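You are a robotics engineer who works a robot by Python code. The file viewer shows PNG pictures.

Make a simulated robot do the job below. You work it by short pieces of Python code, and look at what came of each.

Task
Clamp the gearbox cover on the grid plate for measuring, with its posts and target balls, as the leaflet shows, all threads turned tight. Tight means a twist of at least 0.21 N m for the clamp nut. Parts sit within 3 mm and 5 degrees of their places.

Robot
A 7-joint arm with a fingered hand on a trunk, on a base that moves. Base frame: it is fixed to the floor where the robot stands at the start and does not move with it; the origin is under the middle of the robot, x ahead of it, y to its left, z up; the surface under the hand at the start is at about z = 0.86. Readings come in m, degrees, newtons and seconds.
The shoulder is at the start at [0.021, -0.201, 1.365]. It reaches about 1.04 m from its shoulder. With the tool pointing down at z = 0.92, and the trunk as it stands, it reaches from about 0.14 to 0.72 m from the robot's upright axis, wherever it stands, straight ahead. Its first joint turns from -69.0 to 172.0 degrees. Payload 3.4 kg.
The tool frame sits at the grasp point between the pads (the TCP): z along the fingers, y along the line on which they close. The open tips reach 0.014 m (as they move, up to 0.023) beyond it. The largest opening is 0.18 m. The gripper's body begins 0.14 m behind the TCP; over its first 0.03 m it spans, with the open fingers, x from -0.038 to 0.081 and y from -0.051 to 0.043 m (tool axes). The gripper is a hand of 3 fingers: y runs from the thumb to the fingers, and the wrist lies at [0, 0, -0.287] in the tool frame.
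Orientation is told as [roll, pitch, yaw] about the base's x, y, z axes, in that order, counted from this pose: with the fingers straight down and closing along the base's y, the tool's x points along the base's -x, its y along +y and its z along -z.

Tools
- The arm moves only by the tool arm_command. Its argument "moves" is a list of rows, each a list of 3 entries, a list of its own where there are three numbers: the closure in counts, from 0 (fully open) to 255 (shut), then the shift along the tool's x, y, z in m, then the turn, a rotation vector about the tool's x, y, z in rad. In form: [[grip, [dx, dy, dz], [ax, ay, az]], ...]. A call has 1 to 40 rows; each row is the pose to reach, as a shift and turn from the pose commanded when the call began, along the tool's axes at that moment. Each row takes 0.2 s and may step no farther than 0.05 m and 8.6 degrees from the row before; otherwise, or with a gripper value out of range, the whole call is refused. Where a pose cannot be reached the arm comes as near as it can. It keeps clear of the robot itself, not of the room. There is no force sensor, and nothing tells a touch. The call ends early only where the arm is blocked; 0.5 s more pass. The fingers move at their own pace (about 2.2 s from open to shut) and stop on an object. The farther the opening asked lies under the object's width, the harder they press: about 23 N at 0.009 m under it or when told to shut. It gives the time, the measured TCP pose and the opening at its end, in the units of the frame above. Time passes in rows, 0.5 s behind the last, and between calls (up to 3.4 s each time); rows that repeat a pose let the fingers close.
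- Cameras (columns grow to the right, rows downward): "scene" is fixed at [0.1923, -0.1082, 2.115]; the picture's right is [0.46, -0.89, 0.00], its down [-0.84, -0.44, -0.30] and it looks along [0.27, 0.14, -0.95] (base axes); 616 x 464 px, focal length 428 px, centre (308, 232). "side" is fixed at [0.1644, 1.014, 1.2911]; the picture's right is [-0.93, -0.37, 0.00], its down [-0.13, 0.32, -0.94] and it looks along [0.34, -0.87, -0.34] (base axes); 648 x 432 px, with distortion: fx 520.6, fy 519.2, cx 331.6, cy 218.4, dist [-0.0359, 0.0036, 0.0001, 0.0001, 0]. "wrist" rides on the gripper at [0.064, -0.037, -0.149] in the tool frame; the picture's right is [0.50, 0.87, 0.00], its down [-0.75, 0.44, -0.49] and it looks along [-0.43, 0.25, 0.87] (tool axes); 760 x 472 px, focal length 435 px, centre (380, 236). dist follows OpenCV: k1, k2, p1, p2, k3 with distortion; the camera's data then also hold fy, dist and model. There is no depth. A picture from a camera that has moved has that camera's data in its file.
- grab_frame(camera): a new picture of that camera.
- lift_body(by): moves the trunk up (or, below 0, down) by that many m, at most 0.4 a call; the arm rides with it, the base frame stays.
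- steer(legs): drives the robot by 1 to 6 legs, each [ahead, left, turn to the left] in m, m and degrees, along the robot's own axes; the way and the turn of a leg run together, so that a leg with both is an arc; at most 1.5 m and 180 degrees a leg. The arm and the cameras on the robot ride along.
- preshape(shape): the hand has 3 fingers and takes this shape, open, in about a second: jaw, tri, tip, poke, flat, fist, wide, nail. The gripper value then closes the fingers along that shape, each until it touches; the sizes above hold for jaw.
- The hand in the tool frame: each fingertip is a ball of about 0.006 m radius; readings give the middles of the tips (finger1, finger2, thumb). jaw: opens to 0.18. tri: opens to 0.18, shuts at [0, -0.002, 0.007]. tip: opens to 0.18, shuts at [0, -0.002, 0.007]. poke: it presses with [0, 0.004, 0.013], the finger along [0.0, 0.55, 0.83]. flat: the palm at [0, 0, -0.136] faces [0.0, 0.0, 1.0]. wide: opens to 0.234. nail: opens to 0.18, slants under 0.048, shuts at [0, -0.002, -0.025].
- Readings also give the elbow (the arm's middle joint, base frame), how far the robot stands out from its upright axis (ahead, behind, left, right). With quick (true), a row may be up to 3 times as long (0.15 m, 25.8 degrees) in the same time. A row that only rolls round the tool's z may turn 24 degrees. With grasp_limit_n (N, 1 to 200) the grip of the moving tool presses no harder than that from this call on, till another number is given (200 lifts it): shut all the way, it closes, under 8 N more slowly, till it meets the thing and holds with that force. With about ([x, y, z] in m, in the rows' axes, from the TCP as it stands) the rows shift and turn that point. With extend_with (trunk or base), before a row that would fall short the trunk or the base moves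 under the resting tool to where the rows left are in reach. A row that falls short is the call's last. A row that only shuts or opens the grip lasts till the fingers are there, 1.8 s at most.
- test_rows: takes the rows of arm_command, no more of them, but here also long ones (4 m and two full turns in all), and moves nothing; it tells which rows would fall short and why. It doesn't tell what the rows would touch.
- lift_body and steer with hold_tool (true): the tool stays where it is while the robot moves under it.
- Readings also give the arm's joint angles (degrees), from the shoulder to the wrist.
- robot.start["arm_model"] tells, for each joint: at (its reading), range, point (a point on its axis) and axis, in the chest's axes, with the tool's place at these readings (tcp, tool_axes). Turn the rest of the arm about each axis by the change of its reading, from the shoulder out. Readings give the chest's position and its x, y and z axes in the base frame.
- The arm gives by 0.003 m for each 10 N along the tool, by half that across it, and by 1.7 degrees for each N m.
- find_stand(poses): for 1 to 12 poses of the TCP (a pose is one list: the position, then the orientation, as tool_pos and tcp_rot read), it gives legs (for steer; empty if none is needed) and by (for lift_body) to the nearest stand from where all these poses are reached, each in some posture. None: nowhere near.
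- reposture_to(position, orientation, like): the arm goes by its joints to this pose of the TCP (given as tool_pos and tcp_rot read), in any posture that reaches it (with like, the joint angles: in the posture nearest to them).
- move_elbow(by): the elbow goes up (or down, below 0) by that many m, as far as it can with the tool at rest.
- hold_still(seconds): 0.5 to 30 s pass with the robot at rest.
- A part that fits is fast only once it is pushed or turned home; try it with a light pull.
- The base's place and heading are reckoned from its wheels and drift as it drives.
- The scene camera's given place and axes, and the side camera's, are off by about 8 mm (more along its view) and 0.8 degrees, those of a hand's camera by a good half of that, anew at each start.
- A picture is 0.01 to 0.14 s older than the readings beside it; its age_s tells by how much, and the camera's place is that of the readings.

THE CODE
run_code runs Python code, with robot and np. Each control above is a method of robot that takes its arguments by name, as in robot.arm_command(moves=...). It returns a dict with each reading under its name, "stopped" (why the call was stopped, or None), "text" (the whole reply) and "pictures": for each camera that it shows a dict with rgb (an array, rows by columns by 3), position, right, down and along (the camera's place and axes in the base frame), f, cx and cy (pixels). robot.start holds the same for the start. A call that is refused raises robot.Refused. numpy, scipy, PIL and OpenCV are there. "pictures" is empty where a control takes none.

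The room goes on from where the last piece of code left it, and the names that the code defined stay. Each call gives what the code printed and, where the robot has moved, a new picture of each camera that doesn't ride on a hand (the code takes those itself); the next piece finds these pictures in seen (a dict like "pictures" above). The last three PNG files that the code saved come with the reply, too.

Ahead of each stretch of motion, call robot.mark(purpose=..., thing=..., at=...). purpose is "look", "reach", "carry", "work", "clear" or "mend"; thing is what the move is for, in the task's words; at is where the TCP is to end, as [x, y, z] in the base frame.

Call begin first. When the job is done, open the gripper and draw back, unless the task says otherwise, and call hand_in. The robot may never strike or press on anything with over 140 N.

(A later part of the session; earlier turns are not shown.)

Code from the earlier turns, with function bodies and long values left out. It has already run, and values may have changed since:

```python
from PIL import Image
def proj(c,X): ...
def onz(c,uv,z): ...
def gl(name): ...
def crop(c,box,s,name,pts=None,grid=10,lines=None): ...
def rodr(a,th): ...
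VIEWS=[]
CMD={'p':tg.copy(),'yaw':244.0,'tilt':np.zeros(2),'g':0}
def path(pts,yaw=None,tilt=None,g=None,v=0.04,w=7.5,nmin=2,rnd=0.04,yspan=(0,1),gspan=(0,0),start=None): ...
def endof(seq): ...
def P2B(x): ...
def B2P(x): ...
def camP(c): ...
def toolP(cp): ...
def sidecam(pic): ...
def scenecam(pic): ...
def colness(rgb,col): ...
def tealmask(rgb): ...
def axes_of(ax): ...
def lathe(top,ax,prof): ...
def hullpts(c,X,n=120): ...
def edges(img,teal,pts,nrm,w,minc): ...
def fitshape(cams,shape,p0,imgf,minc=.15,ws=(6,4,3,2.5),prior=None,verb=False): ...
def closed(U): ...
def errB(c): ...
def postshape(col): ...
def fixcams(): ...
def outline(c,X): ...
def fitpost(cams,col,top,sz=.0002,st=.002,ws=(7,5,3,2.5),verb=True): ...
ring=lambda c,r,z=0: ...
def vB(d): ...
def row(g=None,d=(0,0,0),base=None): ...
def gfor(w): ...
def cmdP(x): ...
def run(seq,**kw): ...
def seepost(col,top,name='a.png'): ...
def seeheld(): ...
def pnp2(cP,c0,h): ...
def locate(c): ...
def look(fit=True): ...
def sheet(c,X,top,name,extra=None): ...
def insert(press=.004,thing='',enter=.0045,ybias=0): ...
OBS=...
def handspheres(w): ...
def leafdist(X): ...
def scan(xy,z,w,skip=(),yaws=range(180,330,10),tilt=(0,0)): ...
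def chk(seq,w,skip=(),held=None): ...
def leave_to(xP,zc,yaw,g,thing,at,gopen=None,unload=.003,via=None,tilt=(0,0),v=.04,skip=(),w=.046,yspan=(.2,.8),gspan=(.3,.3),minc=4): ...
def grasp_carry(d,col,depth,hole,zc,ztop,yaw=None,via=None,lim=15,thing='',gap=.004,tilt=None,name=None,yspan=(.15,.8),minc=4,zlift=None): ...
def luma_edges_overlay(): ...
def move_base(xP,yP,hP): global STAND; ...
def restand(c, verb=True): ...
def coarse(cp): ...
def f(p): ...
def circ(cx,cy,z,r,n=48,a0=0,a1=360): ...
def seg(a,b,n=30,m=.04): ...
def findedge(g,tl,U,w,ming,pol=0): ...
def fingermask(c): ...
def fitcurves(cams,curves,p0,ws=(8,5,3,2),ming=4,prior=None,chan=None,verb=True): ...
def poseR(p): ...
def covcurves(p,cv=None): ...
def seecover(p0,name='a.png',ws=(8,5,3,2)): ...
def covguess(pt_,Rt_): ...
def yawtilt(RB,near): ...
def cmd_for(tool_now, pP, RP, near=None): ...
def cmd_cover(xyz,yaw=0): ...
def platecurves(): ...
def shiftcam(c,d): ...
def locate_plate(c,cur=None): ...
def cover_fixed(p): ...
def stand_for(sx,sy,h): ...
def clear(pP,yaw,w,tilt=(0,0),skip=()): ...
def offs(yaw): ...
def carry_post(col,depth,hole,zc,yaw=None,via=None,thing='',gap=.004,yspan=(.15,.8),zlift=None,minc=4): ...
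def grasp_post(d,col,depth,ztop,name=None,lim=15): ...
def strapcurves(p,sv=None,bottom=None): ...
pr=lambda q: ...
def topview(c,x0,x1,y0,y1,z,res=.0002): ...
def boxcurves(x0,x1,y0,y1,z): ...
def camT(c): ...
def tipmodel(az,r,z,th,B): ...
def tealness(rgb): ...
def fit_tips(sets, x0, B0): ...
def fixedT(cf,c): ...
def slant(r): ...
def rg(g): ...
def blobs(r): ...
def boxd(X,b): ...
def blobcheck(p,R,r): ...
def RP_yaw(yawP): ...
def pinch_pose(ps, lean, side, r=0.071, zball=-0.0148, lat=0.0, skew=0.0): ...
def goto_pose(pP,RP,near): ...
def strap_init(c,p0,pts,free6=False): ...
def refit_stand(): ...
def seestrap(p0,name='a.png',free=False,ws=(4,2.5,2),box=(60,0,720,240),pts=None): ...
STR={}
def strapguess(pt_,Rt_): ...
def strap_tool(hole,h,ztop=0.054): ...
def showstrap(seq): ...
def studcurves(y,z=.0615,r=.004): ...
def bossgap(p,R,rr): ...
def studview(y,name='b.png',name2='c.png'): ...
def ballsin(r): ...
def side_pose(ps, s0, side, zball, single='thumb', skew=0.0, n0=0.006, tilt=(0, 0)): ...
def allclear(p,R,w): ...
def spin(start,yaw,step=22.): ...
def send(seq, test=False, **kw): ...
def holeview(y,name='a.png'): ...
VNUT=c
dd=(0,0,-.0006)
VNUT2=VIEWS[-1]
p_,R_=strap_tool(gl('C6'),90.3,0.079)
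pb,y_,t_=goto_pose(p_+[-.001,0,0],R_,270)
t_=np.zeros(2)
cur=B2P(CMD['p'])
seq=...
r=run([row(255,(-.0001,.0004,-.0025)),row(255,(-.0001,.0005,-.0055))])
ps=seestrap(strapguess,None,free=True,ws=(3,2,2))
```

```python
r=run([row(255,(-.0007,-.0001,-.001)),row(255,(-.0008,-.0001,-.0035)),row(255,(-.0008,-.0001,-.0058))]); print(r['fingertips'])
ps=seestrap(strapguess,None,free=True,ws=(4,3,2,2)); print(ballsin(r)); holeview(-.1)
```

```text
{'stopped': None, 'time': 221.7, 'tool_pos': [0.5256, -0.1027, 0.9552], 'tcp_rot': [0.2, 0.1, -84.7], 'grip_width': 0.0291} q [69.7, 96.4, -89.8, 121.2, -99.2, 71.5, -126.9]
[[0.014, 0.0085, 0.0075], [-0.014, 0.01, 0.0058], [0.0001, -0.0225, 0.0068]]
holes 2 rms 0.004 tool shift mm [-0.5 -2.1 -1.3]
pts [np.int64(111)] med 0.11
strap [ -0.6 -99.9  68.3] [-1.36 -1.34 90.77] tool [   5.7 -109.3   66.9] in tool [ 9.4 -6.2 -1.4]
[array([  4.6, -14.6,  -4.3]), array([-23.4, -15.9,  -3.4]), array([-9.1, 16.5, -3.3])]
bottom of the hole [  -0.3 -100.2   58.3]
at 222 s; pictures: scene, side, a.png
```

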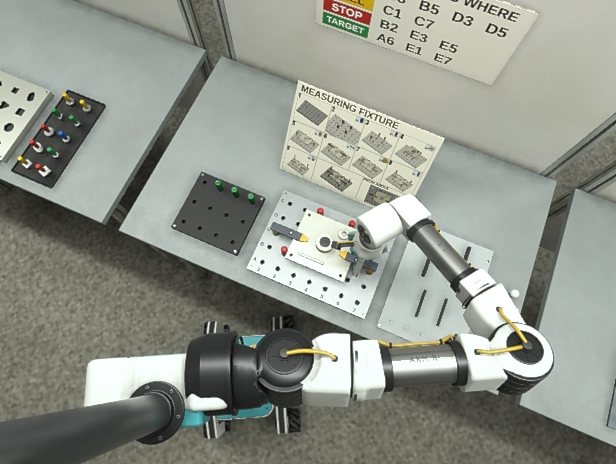

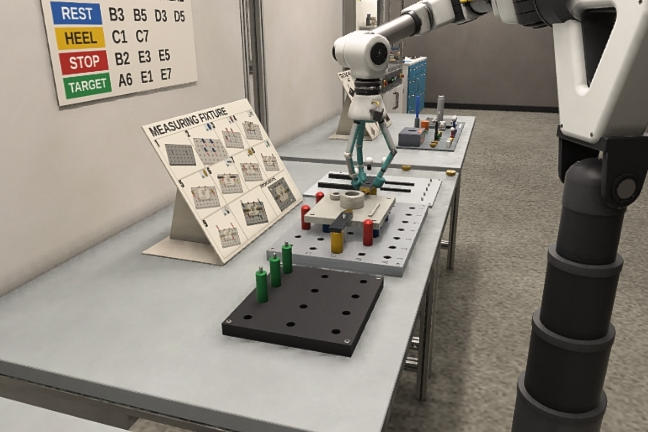

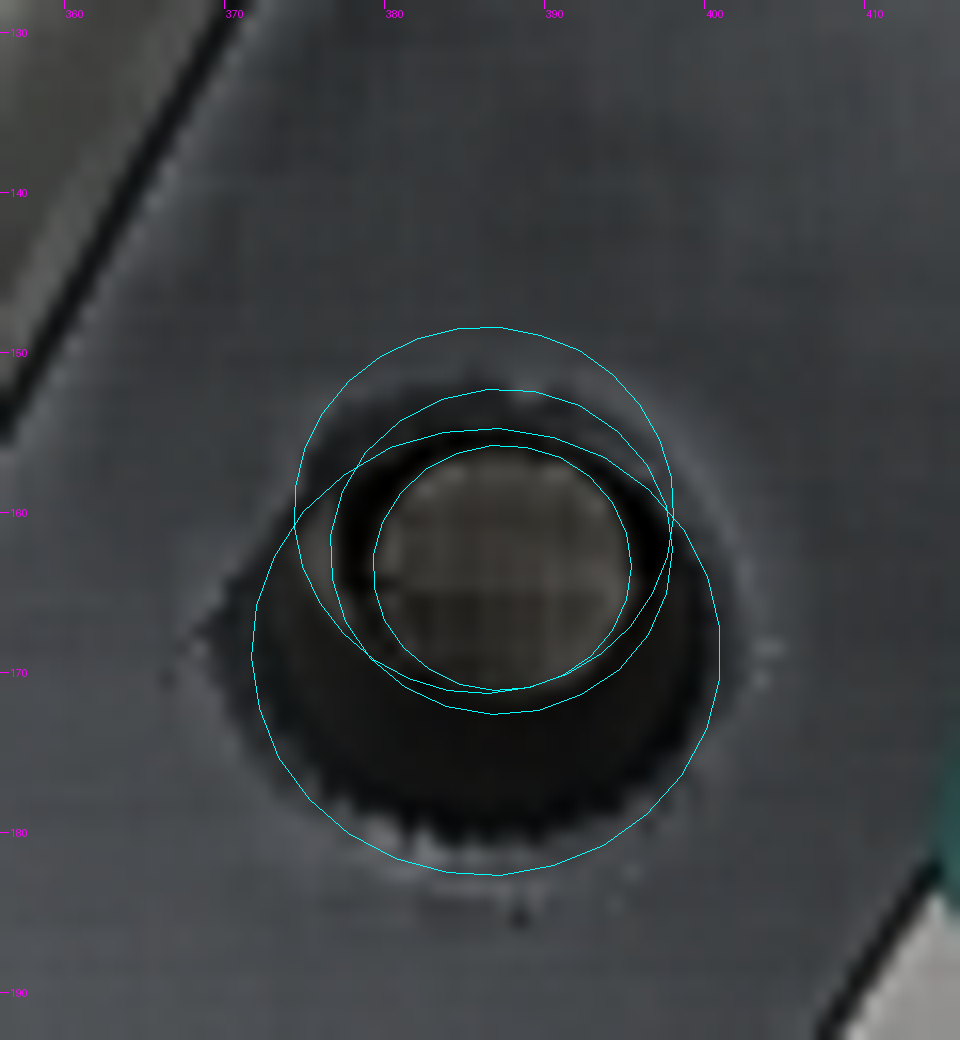

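```python
r=run([row(255,(0,0,z)) for z in(-.003,-.008,-.012,-.0145)]); print(r['fingertips'])
ps=seestrap(strapguess,None,free=True,ws=(4,3,2,2))
if abs(ps[2]-.054)<.0012:
    robot.mark(purpose='clear',thing='clamp strap',at=[float(x) for x in CMD['p']+[0,0,.022]])
    dd=(0,0,-.0003)
    r=run([row(208,dd),row(186,dd),row(186,dd),row(186,(0,0,.008)),row(186,(0,0,.022))])
    psC6=seestrap(np.array([0,-.1,.054,0,0,np.radians(90.5)/10]),'b.png',free=True,ws=(4,3,2,2),box=(100,0,660,400))
for k,cc,ps_ in (('a',VNUT2,(-.014,-.579)),('c',VNUT2,(-.157,-.553))):
    uv=proj(cc['P'],np.array([[*ps_,-.0085]]))[0]; u,v=int(uv[0]),int(uv[1]); crop(cc['P'],(u-60,v-60,u+60,v+50),8,k+'.png')
```

```text
{'stopped': None, 'time': 222.8, 'tool_pos': [0.5246, -0.1024, 0.9412], 'tcp_rot': [0.3, 0.1, -84.7], 'grip_width': 0.029} q [68.5, 95.6, -90.7, 120.5, -100.5, 69.6, -126.2]
[[0.0143, 0.0102, 0.0069], [-0.014, 0.01, 0.0058], [0.0001, -0.0225, 0.0068]]
holes 2 rms 0.001 tool shift mm [-0.6  0.3  0.4]
pts [np.int64(103)] med 0.15
strap [ -0.3 -99.7  54.2] [ 5.000e-02 -2.480e+00  9.034e+01] tool [   5.7 -108.7   53.1] in tool [ 9.1 -5.9 -1.1]
{'stopped': None, 'time': 225.4, 'tool_pos': [0.5244, -0.102, 0.963], 'tcp_rot': [0.2, 0.1, -84.7], 'grip_width': 0.0481} q [69.4, 96.8, -88.4, 121.6, -98.6, 72.4, -127.0]
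holes 3 rms 0.031 tool shift mm [-0.4  1.3  0.2]
pts [np.int64(136)] med 0.06
strap [ -0.4 -99.7  54.8] [ 0.1   0.2  90.14] tool [   5.2 -108.5   74.3] in tool [ 8.8 -5.6 19.6]
at 225 s; pictures: scene, side, b.png, a.png, c.png
```

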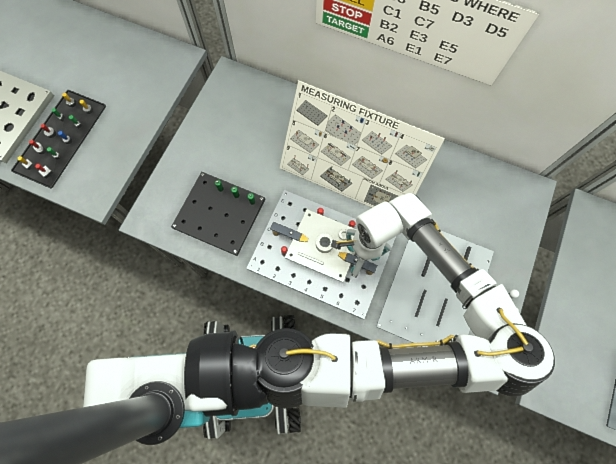

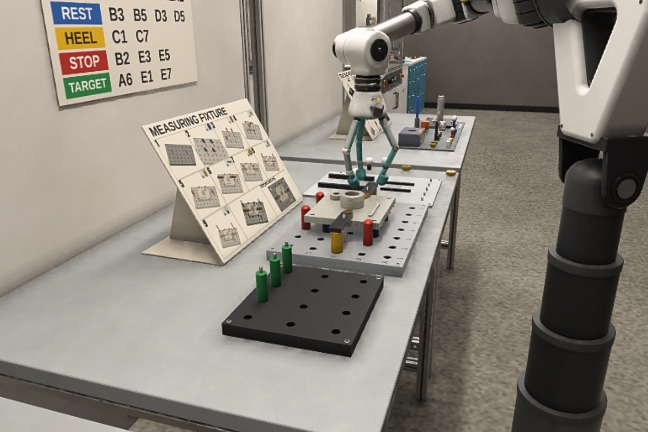

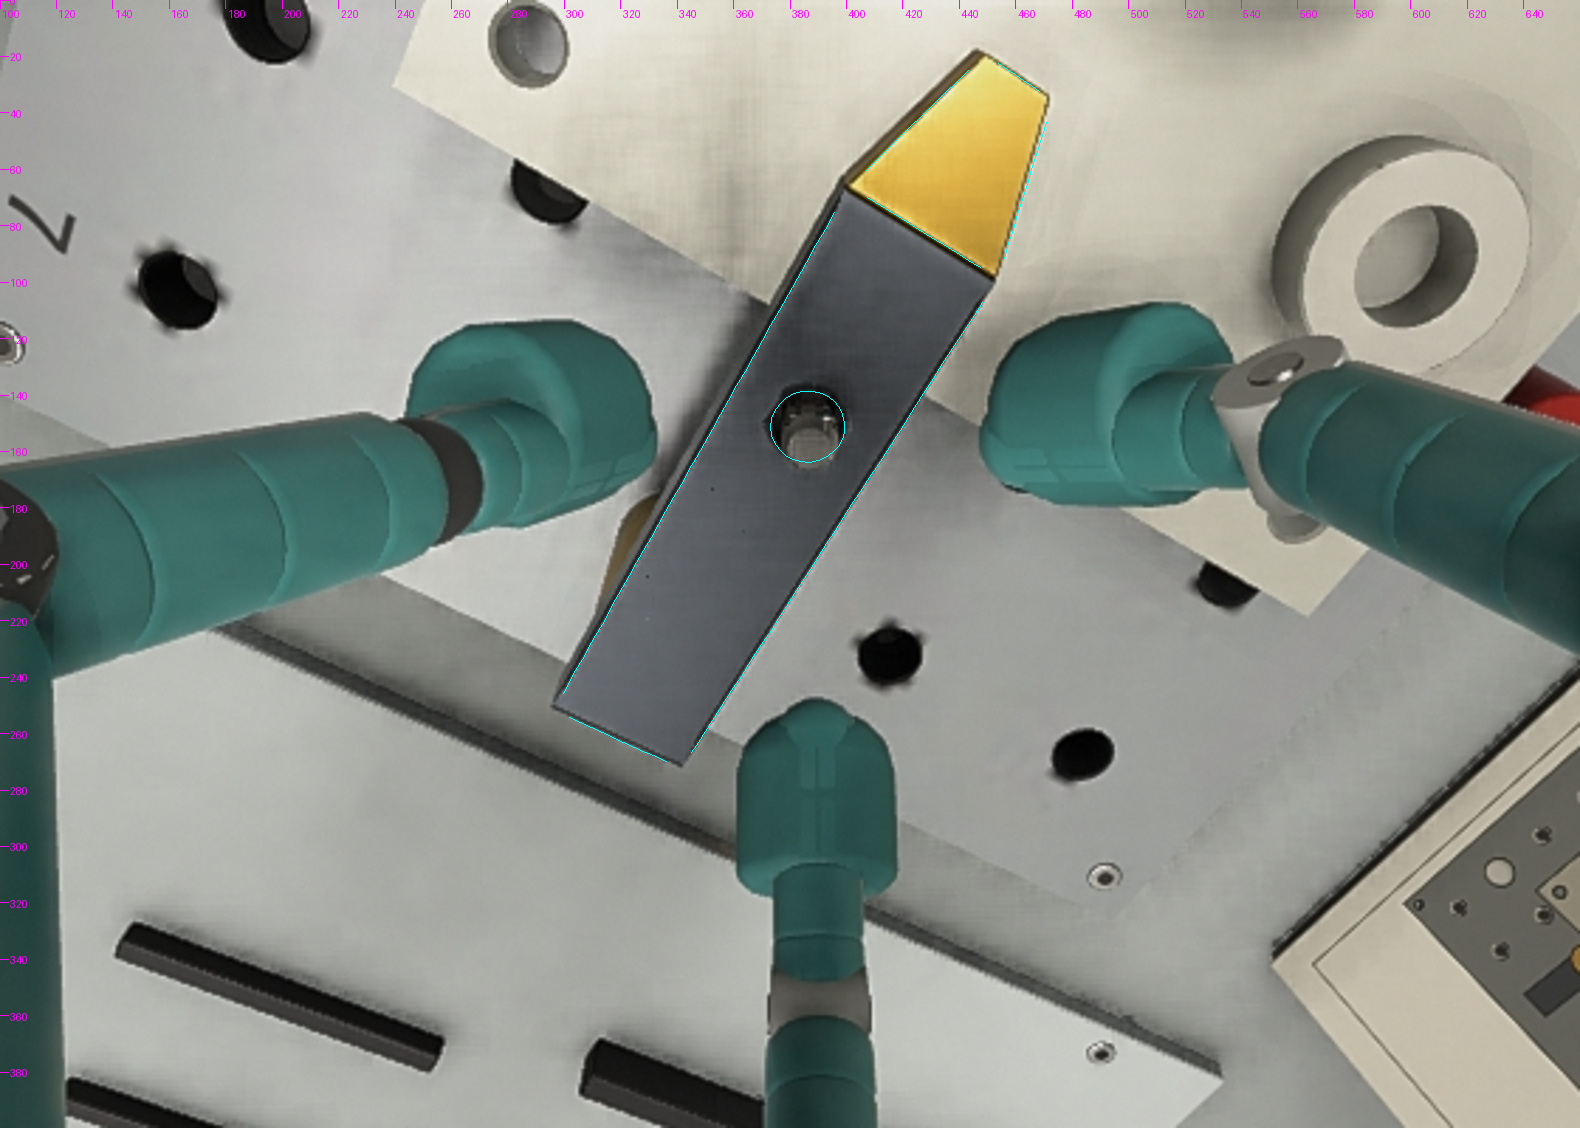

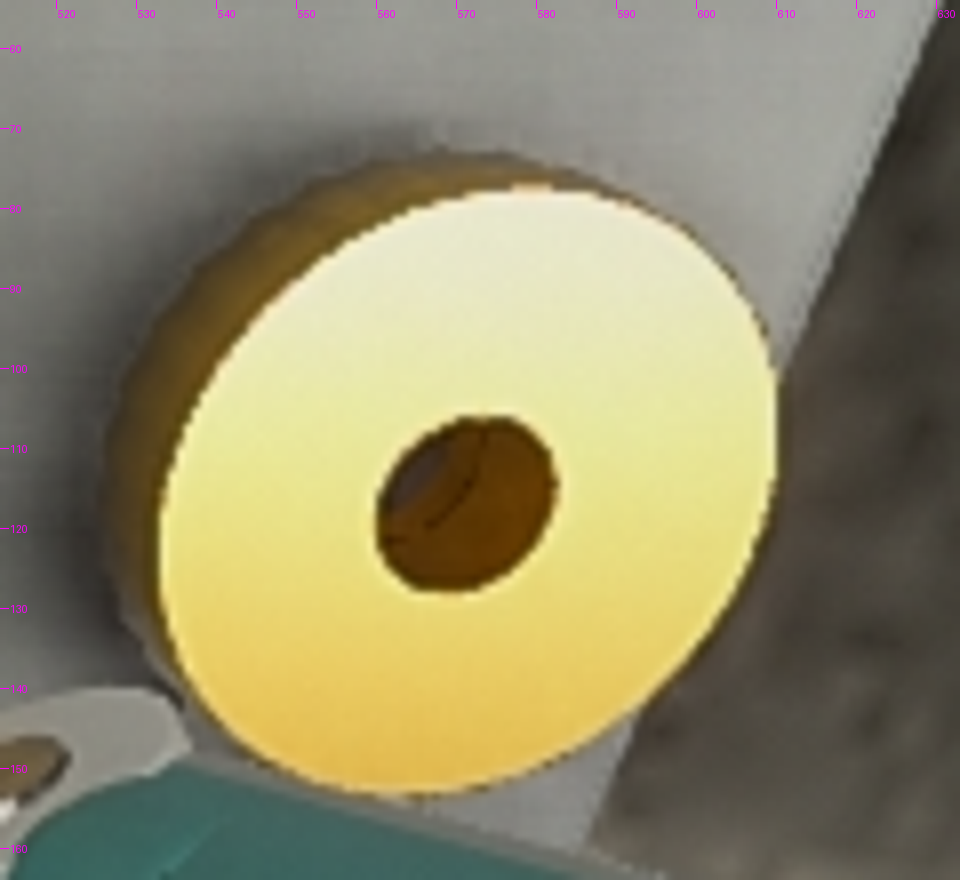

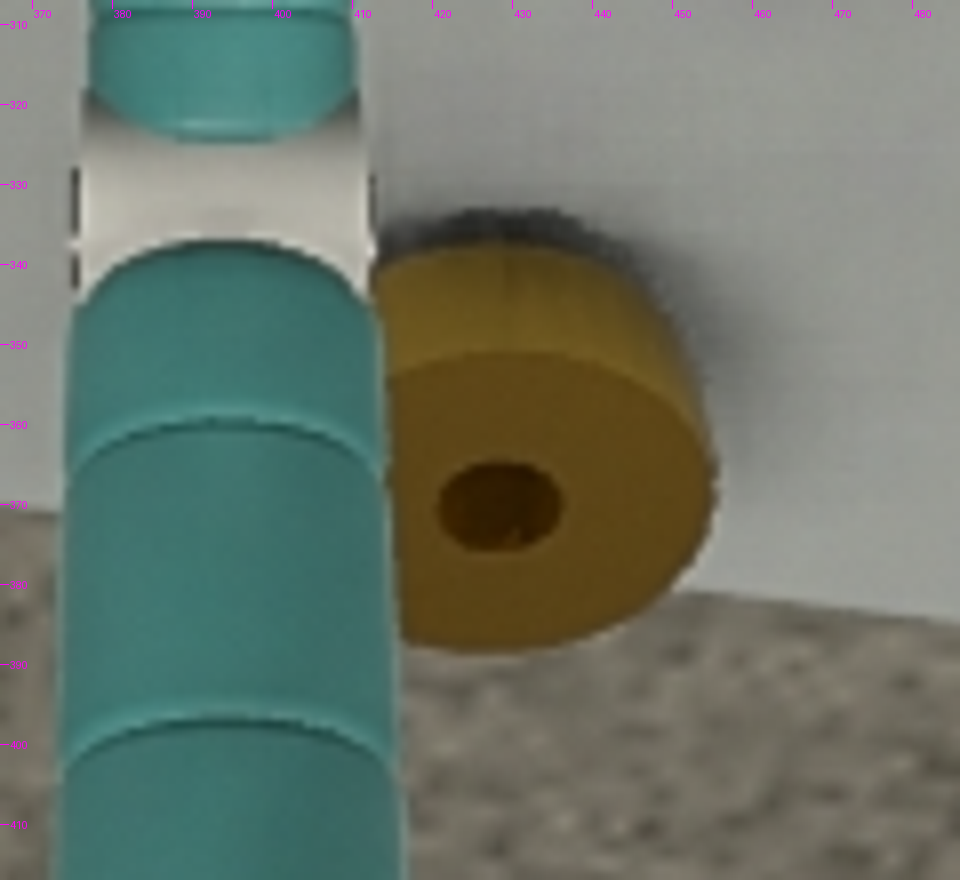

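```python
print(len(VIEWS))
cs=fixcams()
for k,xy in (('b',(-.014,-.579)),):
    uv=proj(cs[0],np.array([[-.085,-.566,-.012]]))[0]; u,v=int(uv[0]),int(uv[1]); crop(cs[0],(u-40,v-15,u+40,v+15),18,k+'.png')
V2=VIEWS[-14:]
for i,v in enumerate(VIEWS):
    if 'P' in v:
        uv=proj(v['P'],np.array([[.275,0,.11]]))[0]; 
        if 0<uv[0]<760 and 0<uv[1]<472 and (np.array([.275,0,.11])-v['P']['position'])@v['P']['along']>0: print(i,uv.round(),np.linalg.norm(np.array([.275,0,.11])-v['P']['position']).round(2))
```

```text
101
1 [226. 292.] 0.48
at 225 s; pictures: b.png
```

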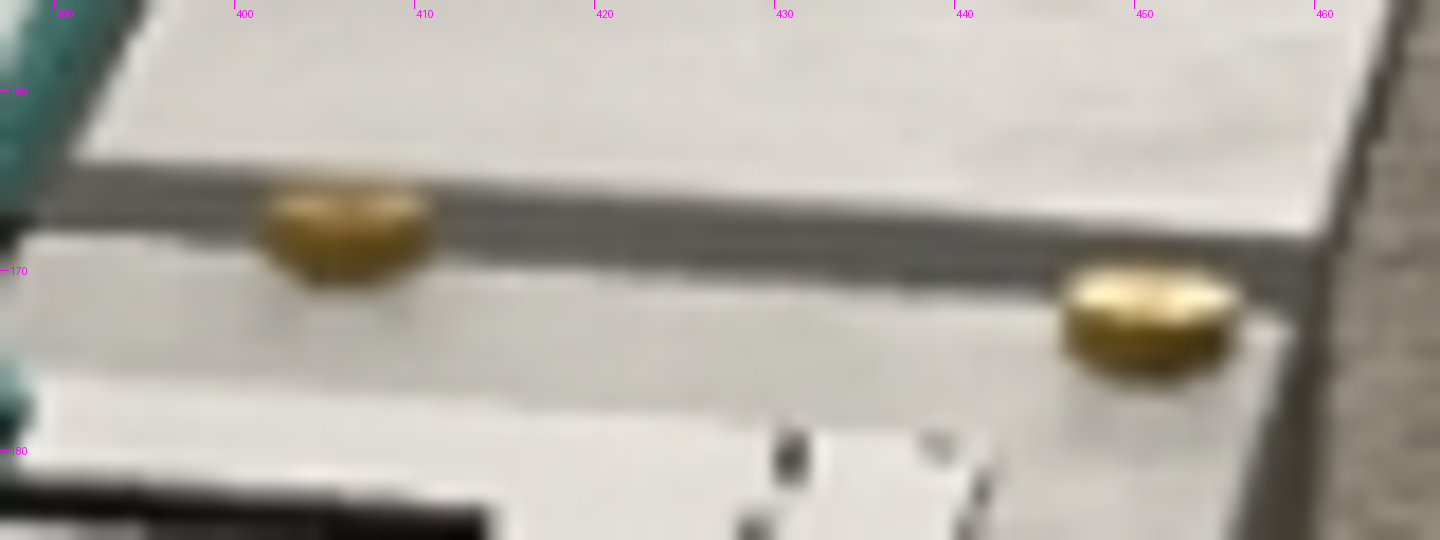

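```python
v=VIEWS[1]; im=crop(v['P'],(0,100,480,472),3,None,grid=0).rotate(180); im.save('a.png')
def nutcurves(p,R=.0145,h=.0042): return [c_@poseR(np.r_[p[:5],0]).T+p[:3] for c_ in (circ(0,0,0,R,48),circ(0,0,0,h,20))]
cams=[VNUT2['P'],VNUT['P']]
X1=onz(cams[0],(571.3,117),-.008); X2=onz(cams[0],(428.5,370.3),-.008); print(X1,X2)
q=fitcurves([cams[0]],lambda p,i:nutcurves(np.r_[p[:2],-.008,0,0],p[2],p[3]),[X1[0],X1[1],.0145,.0042],ws=(3,2,1.5)); print(q)
q2=fitcurves([cams[0]],lambda p,i:nutcurves(np.r_[p[:2],-.008,0,0],p[2],p[3]),[X2[0],X2[1],.0145,.0042],ws=(3,2,1.5)); print(q2)
def nutlines(c,p,hk=.010,ht=.014,rh=.009): return [proj(c,X) for X in nutcurves(np.r_[p[:2],-.008,0,0],p[2],p[3])+[circ(p[0],p[1],-.008-hk,p[2],40),circ(p[0],p[1],-.008-ht,p[3],20),circ(p[0],p[1],-.008-hk,p[3],20)]]
a=crop(cams[0],(511,55,631,165),6,None,lines=nutlines(cams[0],q)); b=crop(cams[0],(368,310,488,420),6,None,lines=nutlines(cams[0],q2))
im=Image.new('RGB',(a.width*2,a.height)); im.paste(a,(0,0)); im.paste(b,(a.width,0)); im.save('b.png')
```

```text
[-0.0147978  -0.57838237 -0.008     ] [-0.15804923 -0.55410214 -0.008     ]
pts [np.int64(64)] med 0.1
[-0.01486798 -0.5783488   0.01456274  0.00426581]
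pts [np.int64(51)] med 0.08
[-0.15812139 -0.55411706  0.01444786  0.00424925]
at 225 s; pictures: a.png, b.png
```

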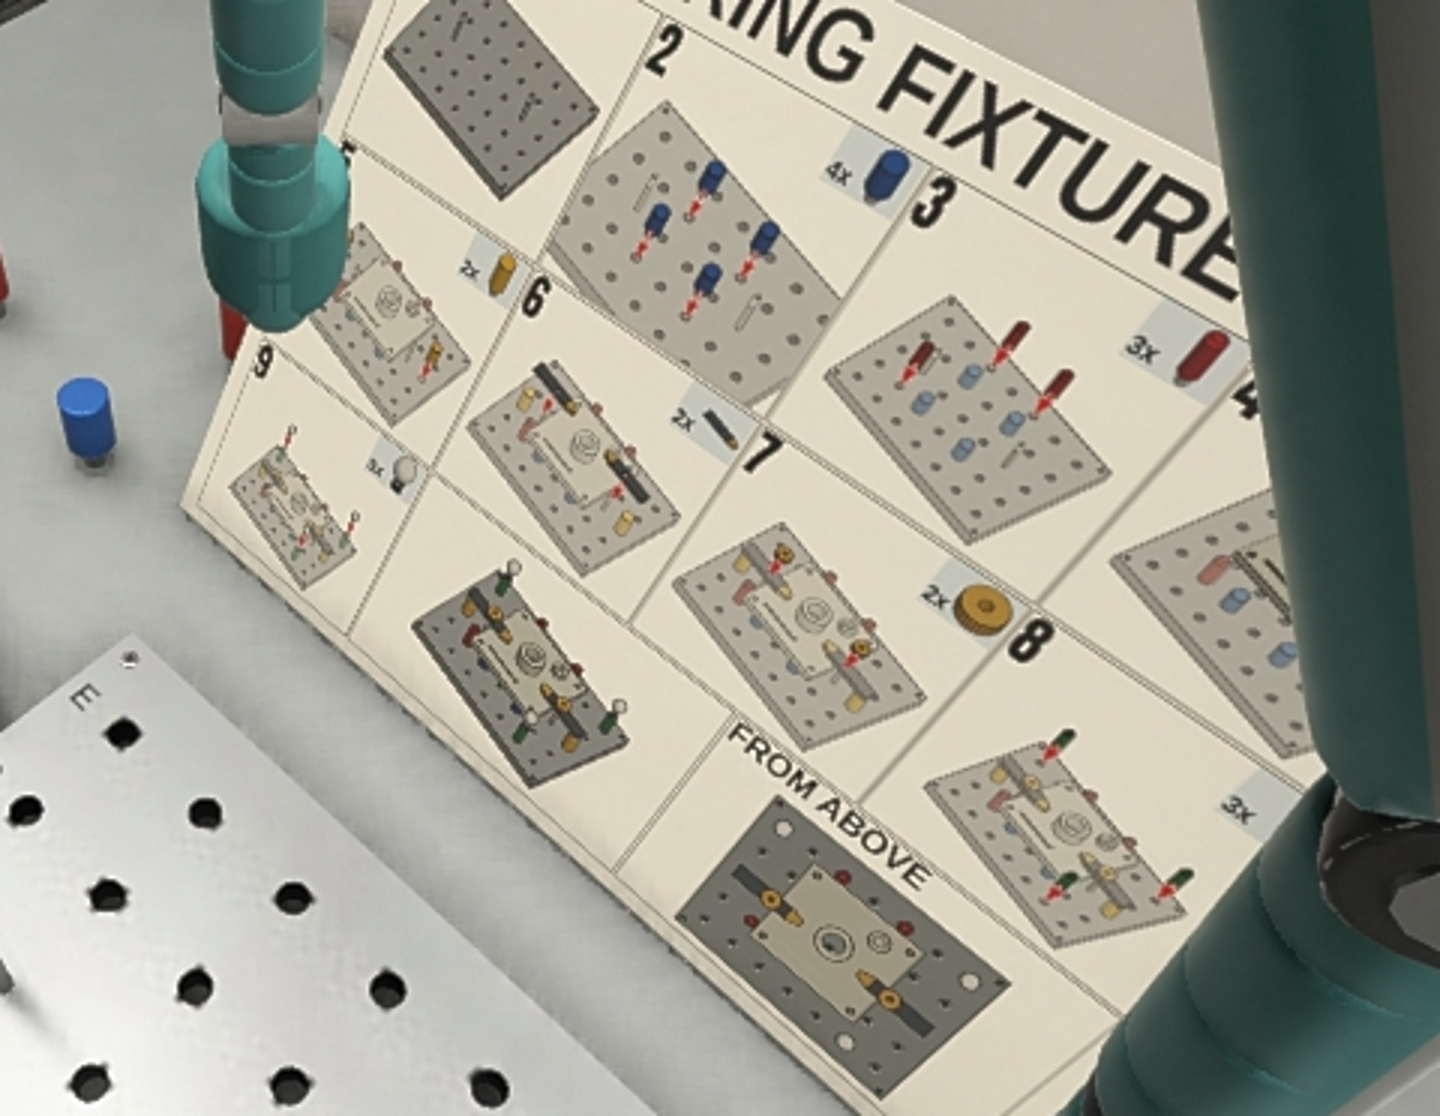

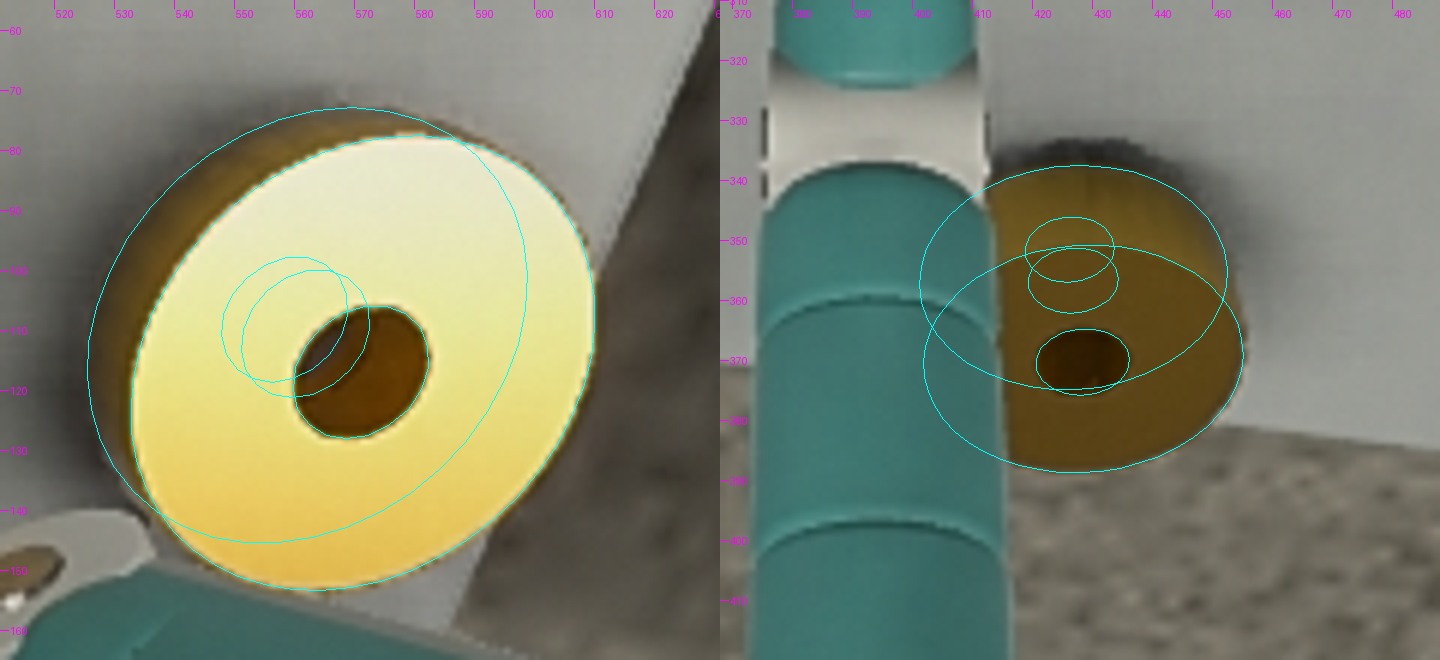

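```python
NR,NH=.01453,.00426; NUT={}
def nutcurves(p,R=NR,h=NH): return [c_@poseR(np.r_[p[:5],0]).T+p[:3] for c_ in (circ(0,0,0,R,60),circ(0,0,0,h,24))]
def nutguess(pt_,Rt_):
    n=Rt_@NUT['n']; rv=np.cross([0,0,1],n); return np.r_[pt_+Rt_@NUT['t'],rv[:2]/10]
def seenut(p0,name='a.png',sz=.0007,st=.0012,ws=(6,4,2.5,2),extra=[],uv=None,c=None):
    c=c or look(); pt_,Rt_=toolP(c['P']); p0=np.array(p0(pt_,Rt_) if callable(p0) else p0,float)
    if uv is not None: p0[:3]=onz(c['P'],uv,p0[2])
    p=fitcurves([c['P']],lambda p,i:nutcurves(p),p0,ws=ws,prior=lambda q:np.r_[(q[2]-p0[2])/sz,(q[3:5]-p0[3:5])/st])
    n=poseR(np.r_[p,0])[:,2]; NUT.update(t=Rt_.T@(p[:3]-pt_),n=Rt_.T@n,p=p,tool=(pt_,Rt_),bot=p[:3]-n*.014)
    print('nut top',(p[:3]*1e3).round(1),'tilt',np.degrees(p[3:5]*10).round(1),'bottom',(NUT['bot']*1e3).round(1),'tool',(pt_*1e3).round(1),'in tool',(NUT['t']*1e3).round(1))
    u,v=proj(c['P'],p[None,:3])[0].astype(int)
    crop(c['P'],(u-130,max(v-110,0),u+130,max(v-110,0)+220),5,name,grid=20,lines=[proj(c['P'],X) for X in nutcurves(p)+extra]); return p
OBS['nut1']=(-.0149,-.5783,.015,-.008); OBS['nut2']=(-.1581,-.5541,.015,-.008)
N1=np.array([-.0149,-.5783,-.008]); N2=np.array([-.1581,-.5541,-.008])
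for y in(165,175,185,195): print(y,allclear(N1+[0,0,-.003],RP_yaw(y-5),.052))
y_=180; pb=cmdP(N1+[-.002,0,.022]+offs(y_)); cur=B2P(CMD['p'])
seq=path([cmdP([cur[0]-.003,cur[1]-.03,.095]),cmdP([N1[0]-.004,N1[1]+.04,.065]),pb],yaw=y_,tilt=(0,0),g=182,v=.045,yspan=(.08,.85),rnd=.06)
print(chk(seq,.052,skip=('nut1',)),send(seq,test=True))
```

```text
165 {'nut1': 11.5}
175 {'nut1': 11.5}
185 {'nut1': 11.5}
195 {'ball3': 11.6, 'nut1': 11.5}
('stud6', 15.9, 2) every row is in reach
at 225 s; pictures: scene, side
```

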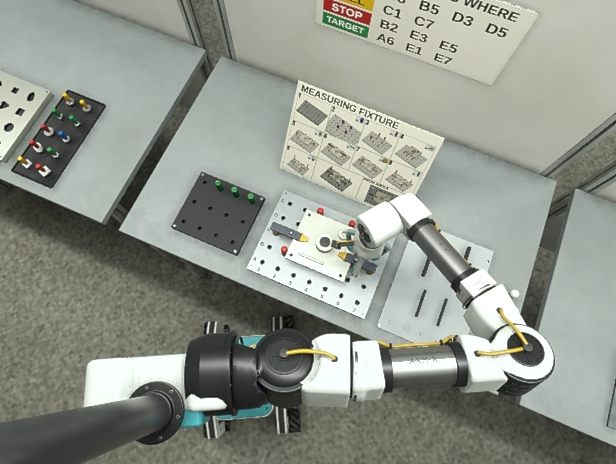

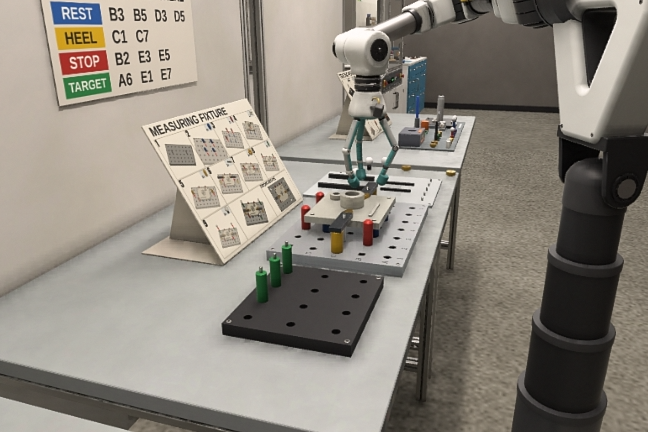

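```python
y_=188; pb=cmdP(N1+[-.002,0,.022]+offs(y_))
seq=path([cmdP([cur[0]-.003,cur[1]-.03,.095]),cmdP([N1[0]-.004,N1[1]+.04,.065]),pb],yaw=y_,tilt=(0,0),g=182,v=.045,yspan=(.08,.85),rnd=.06)
robot.mark(purpose='reach',thing='clamp nut',at=[float(x) for x in cmdP(N1+[0,0,-.003])])
r=run(seq); pn=seenut(np.r_[N1,0,0],sz=.002,ws=(10,6,4,2.5,2))
```

```text
{'stopped': None, 'time': 230.0, 'tool_pos': [0.5453, -0.5699, 0.902], 'tcp_rot': [-0.1, 0.2, -171.8], 'grip_width': 0.0498} q [83.7, 116.1, -119.7, 62.6, -69.0, 59.9, -125.9]
no holes
pts [np.int64(82)] med 0.12
nut top [ -13.2 -579.6   -6.3] tilt [0.1 0.2] bottom [ -13.2 -579.6  -20.3] tool [ -15.  -576.5   16.2] in tool [ 1.5  3.2 22.4]
at 230 s; pictures: scene, side, a.png
```

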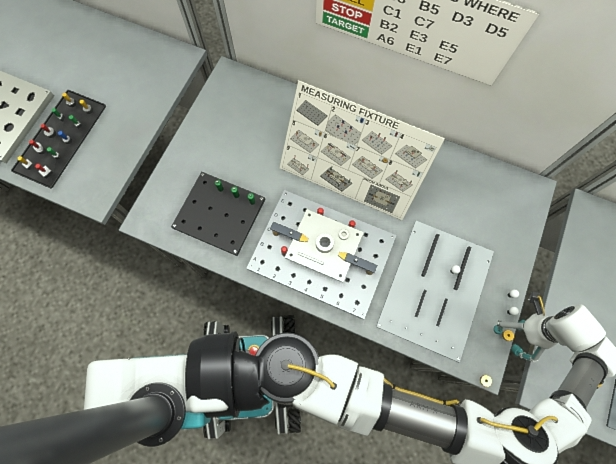

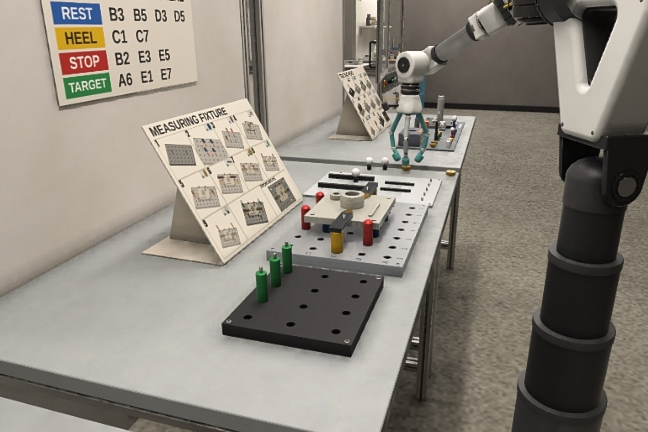

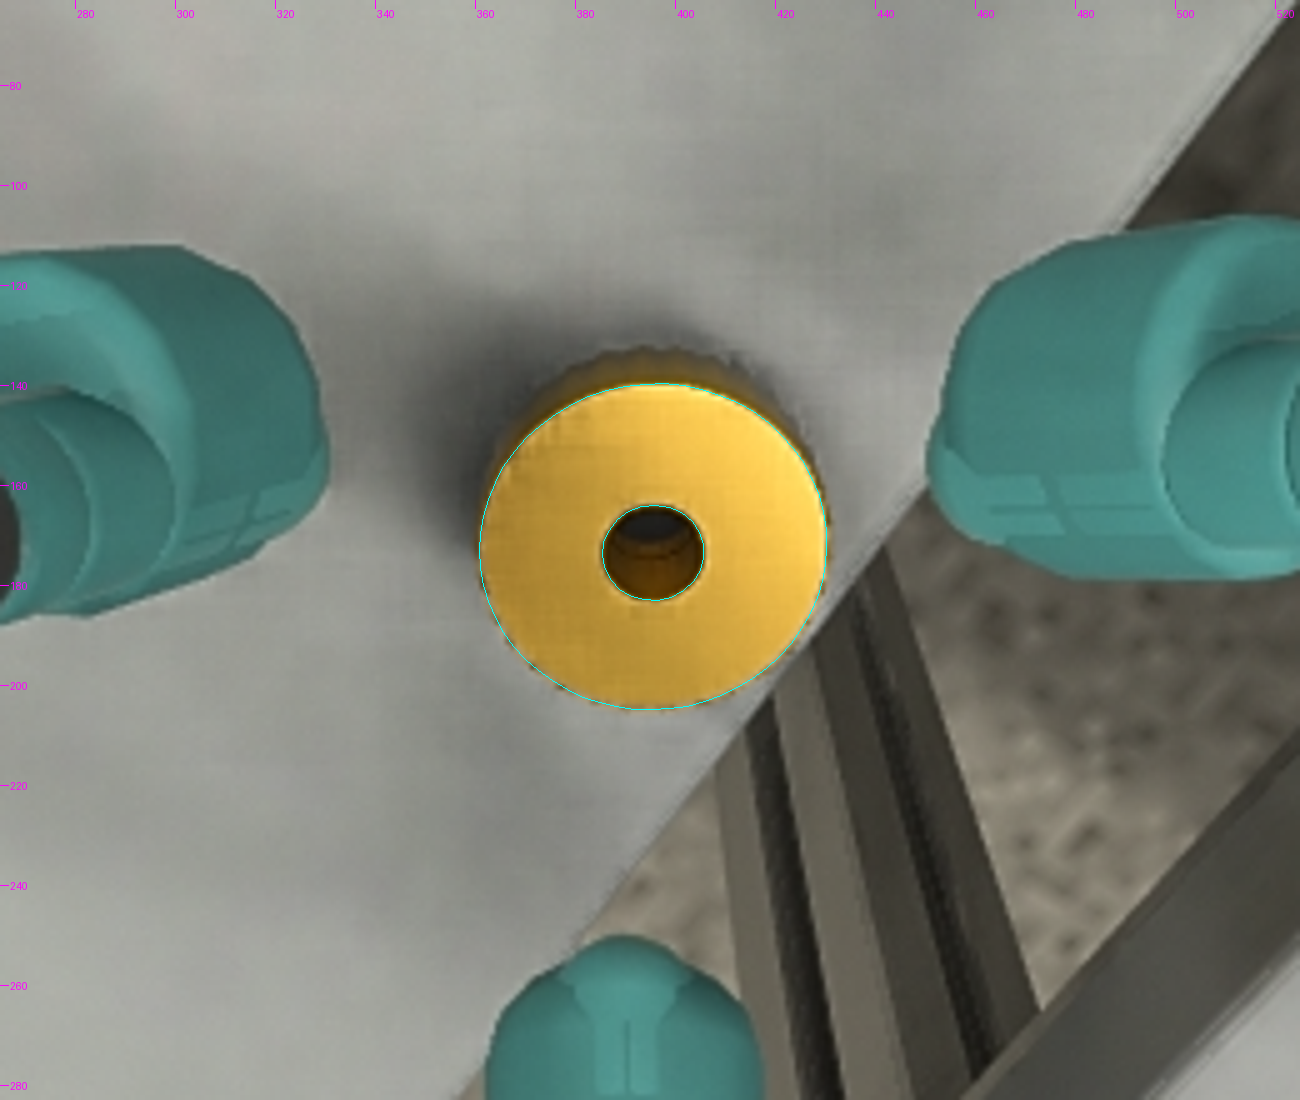

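```python
def grasp_nut(limit=15,gopen=182):
    pt_,Rt_=NUT['tool']; d=Rt_@(NUT['t']-np.array([.0007,.0007,-.003]))
    r=run([row(gopen,d*[.7,.7,.25]),row(gopen,d*[.9,.9,.6]),row(gopen,d*[.9,.9,.88]),row(gopen,d*[.9,.9,1])]); print(r['fingertips'])
    p=seenut(NUT['p'],None,sz=.002)
    if np.hypot(*(NUT['t'][:2]-.0007))<.003 and -.0048<NUT['t'][2]<-.0015:
        r=run([row(255),row(255),row(255)],grasp_limit_n=limit); print(r['fingertips'])
        return True
if grasp_nut():
    robot.mark(purpose='carry',thing='clamp nut',at=[float(x) for x in cmdP([0,-.1,.073])])
    r=run([row(255,(0,0,.004)),row(255,(0,.001,.013)),row(255,(0,.003,.026))]); print(r['fingertips'])
    pn=seenut(nutguess,sz=.002,st=.004)
```

```text
{'stopped': None, 'time': 231.2, 'tool_pos': [0.5457, -0.5726, 0.8778], 'tcp_rot': [-0.1, 0.2, -171.8], 'grip_width': 0.0498} q [88.8, 114.4, -126.4, 59.7, -68.1, 57.9, -127.2]
[[0.0268, 0.0158, 0.0069], [-0.0284, 0.0159, 0.0063], [-0.0003, -0.0332, 0.008]]
no holes
pts [np.int64(79)] med 0.13
nut top [ -14.3 -579.9   -6.3] tilt [0.1 0.2] bottom [ -14.3 -579.9  -20.3] tool [ -14.3 -578.4   -9.5] in tool [-0.   1.5 -3.2]
{'stopped': None, 'time': 232.9, 'tool_pos': [0.5455, -0.5727, 0.8776], 'tcp_rot': [-0.1, 0.2, -171.8], 'grip_width': 0.0243} q [88.8, 114.4, -126.4, 59.7, -68.1, 57.9, -127.2]
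[[0.0168, 0.0107, 0.0071], [-0.0169, 0.0112, 0.0072], [0.0007, -0.0149, 0.0065]]
{'stopped': None, 'time': 234.1, 'tool_pos': [0.5472, -0.5703, 0.9012], 'tcp_rot': [-0.1, 0.2, -171.8], 'grip_width': 0.0243} q [85.0, 115.8, -120.3, 62.0, -69.6, 60.3, -125.8]
[[0.0161, 0.0099, 0.0059], [-0.0169, 0.0112, 0.0072], [0.0007, -0.0149, 0.0065]]
no holes
pts [np.int64(54)] med 0.13
nut top [ -13.5 -580.1   18.6] tilt [ 0.8 -0.9] bottom [ -13.3 -579.9    4.6] tool [ -13.2 -577.2   14.8] in tool [-0.4  2.9 -3.8]
at 234 s; pictures: scene, side, a.png
```

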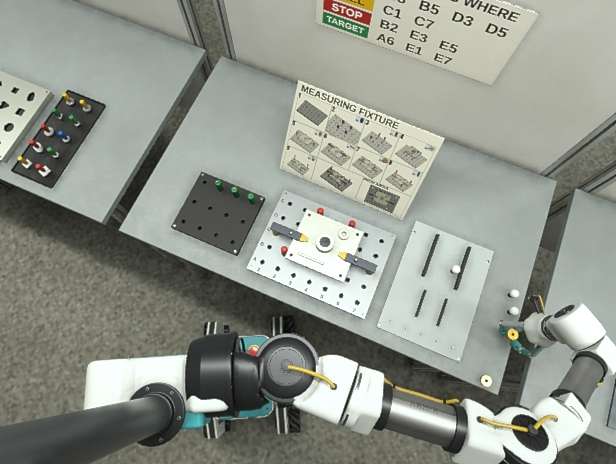

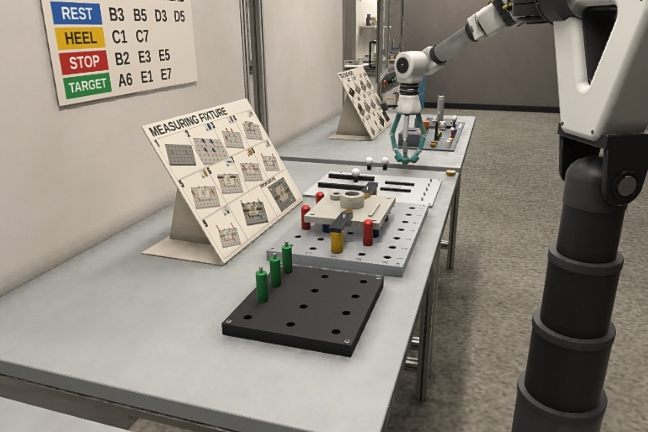

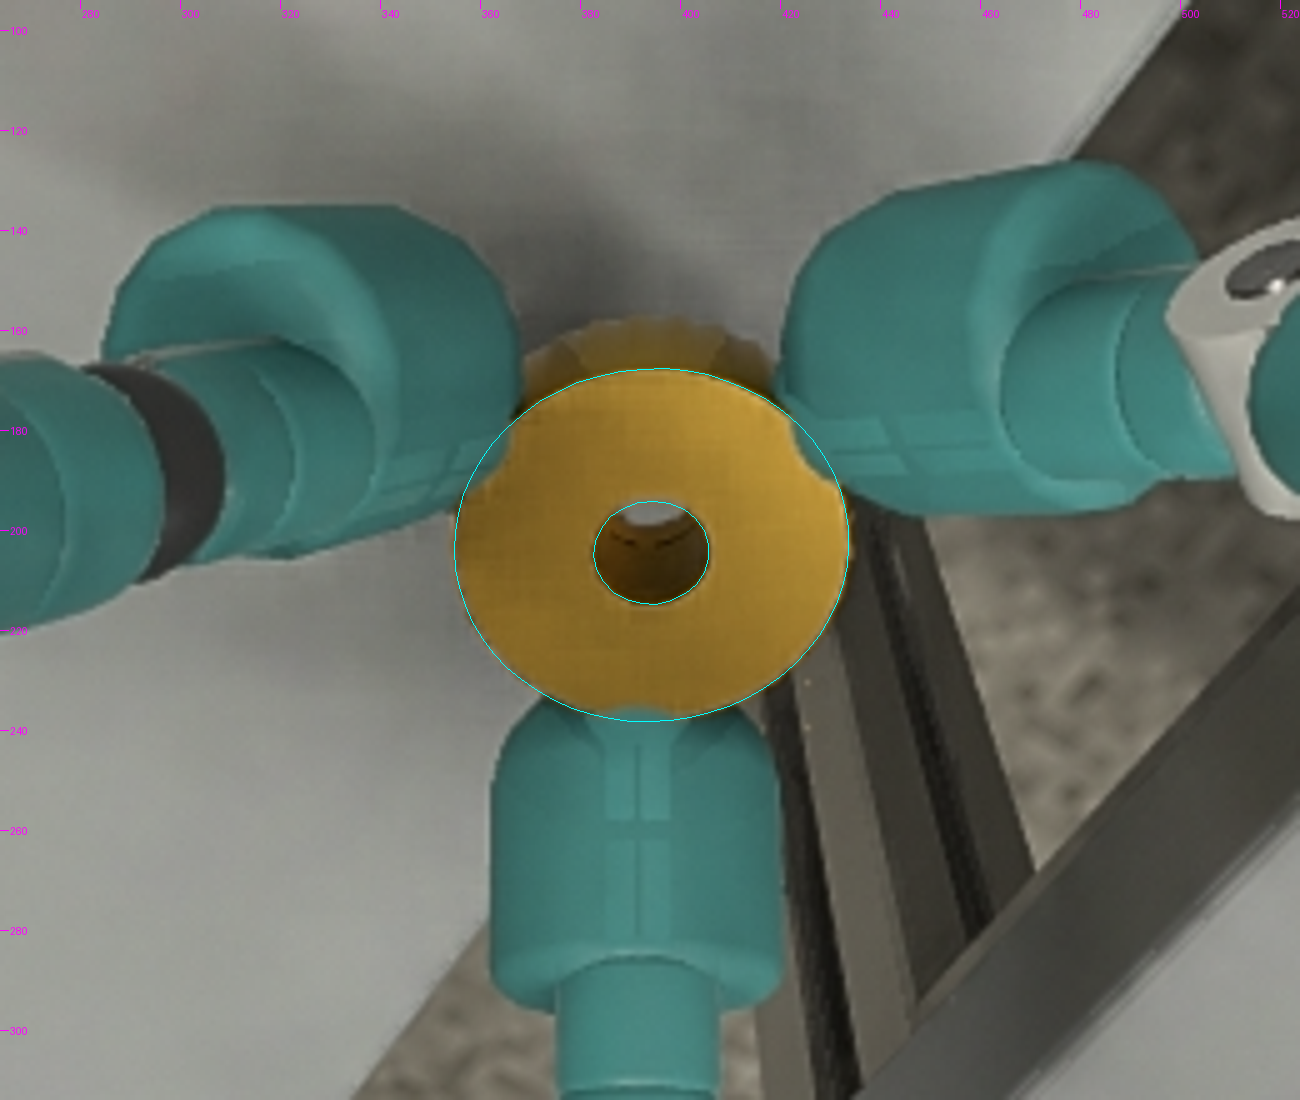

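```python
def arc(z,r,a0,half,n=12):
    a=a0+np.radians(np.linspace(-half,half,n)); return np.c_[r*np.cos(a),r*np.sin(a),np.full(n,z)]
def nutcurves2(p,cam,R=NR,h=NH,ht=.014,hk=.010,Rk=.0148):
    v=p[:2]-cam['position'][:2]; a=np.arctan2(v[1],v[0])
    C=[circ(0,0,0,R,60),circ(0,0,0,h,24),arc(-ht,h,a,32,9),arc(-hk,Rk,a+np.pi,28,12)]
    return [c_@poseR(np.r_[p[:5],0]).T+p[:3] for c_ in C]
for cv in (VIEWS[-3],VIEWS[-2]):
    cc=cv['P']; X=np.array([-.0138,-.5797,-.0063])
    q=fitcurves([cc],lambda p,i:nutcurves2(np.r_[p[:3],0,0],cc,ht=p[3],hk=p[4]),np.r_[X,.014,.010],ws=(4,2.5,2,1.5)); print((q*1e3).round(2))
crop(cc,(330,140,460,260),8,'a.png',lines=[proj(cc,X) for X in nutcurves2(np.r_[q[:3],0,0],cc,ht=q[3],hk=q[4])])
cc=VIEWS[-1]['P']; p2=fitcurves([cc],lambda p,i:nutcurves2(p,cc,ht=q[3],hk=q[4]),pn,ws=(3,2,1.5)); print((p2[:3]*1e3).round(1),np.degrees(p2[3:]*10).round(2))
crop(cc,(330,140,460,260),8,'b.png',lines=[proj(cc,X) for X in nutcurves2(p2,cc,ht=q[3],hk=q[4])])
```

```text
pts [np.int64(102)] med 0.1
[ -13.13 -579.57   -6.19   13.04    9.38]
pts [np.int64(94)] med 0.17
[ -14.26 -579.9    -6.33   18.82    9.33]
pts [np.int64(69)] med 0.1
[ -13.3 -580.    19. ] [ 0.83 -1.6 ]
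at 234 s; pictures: a.png, b.png
```

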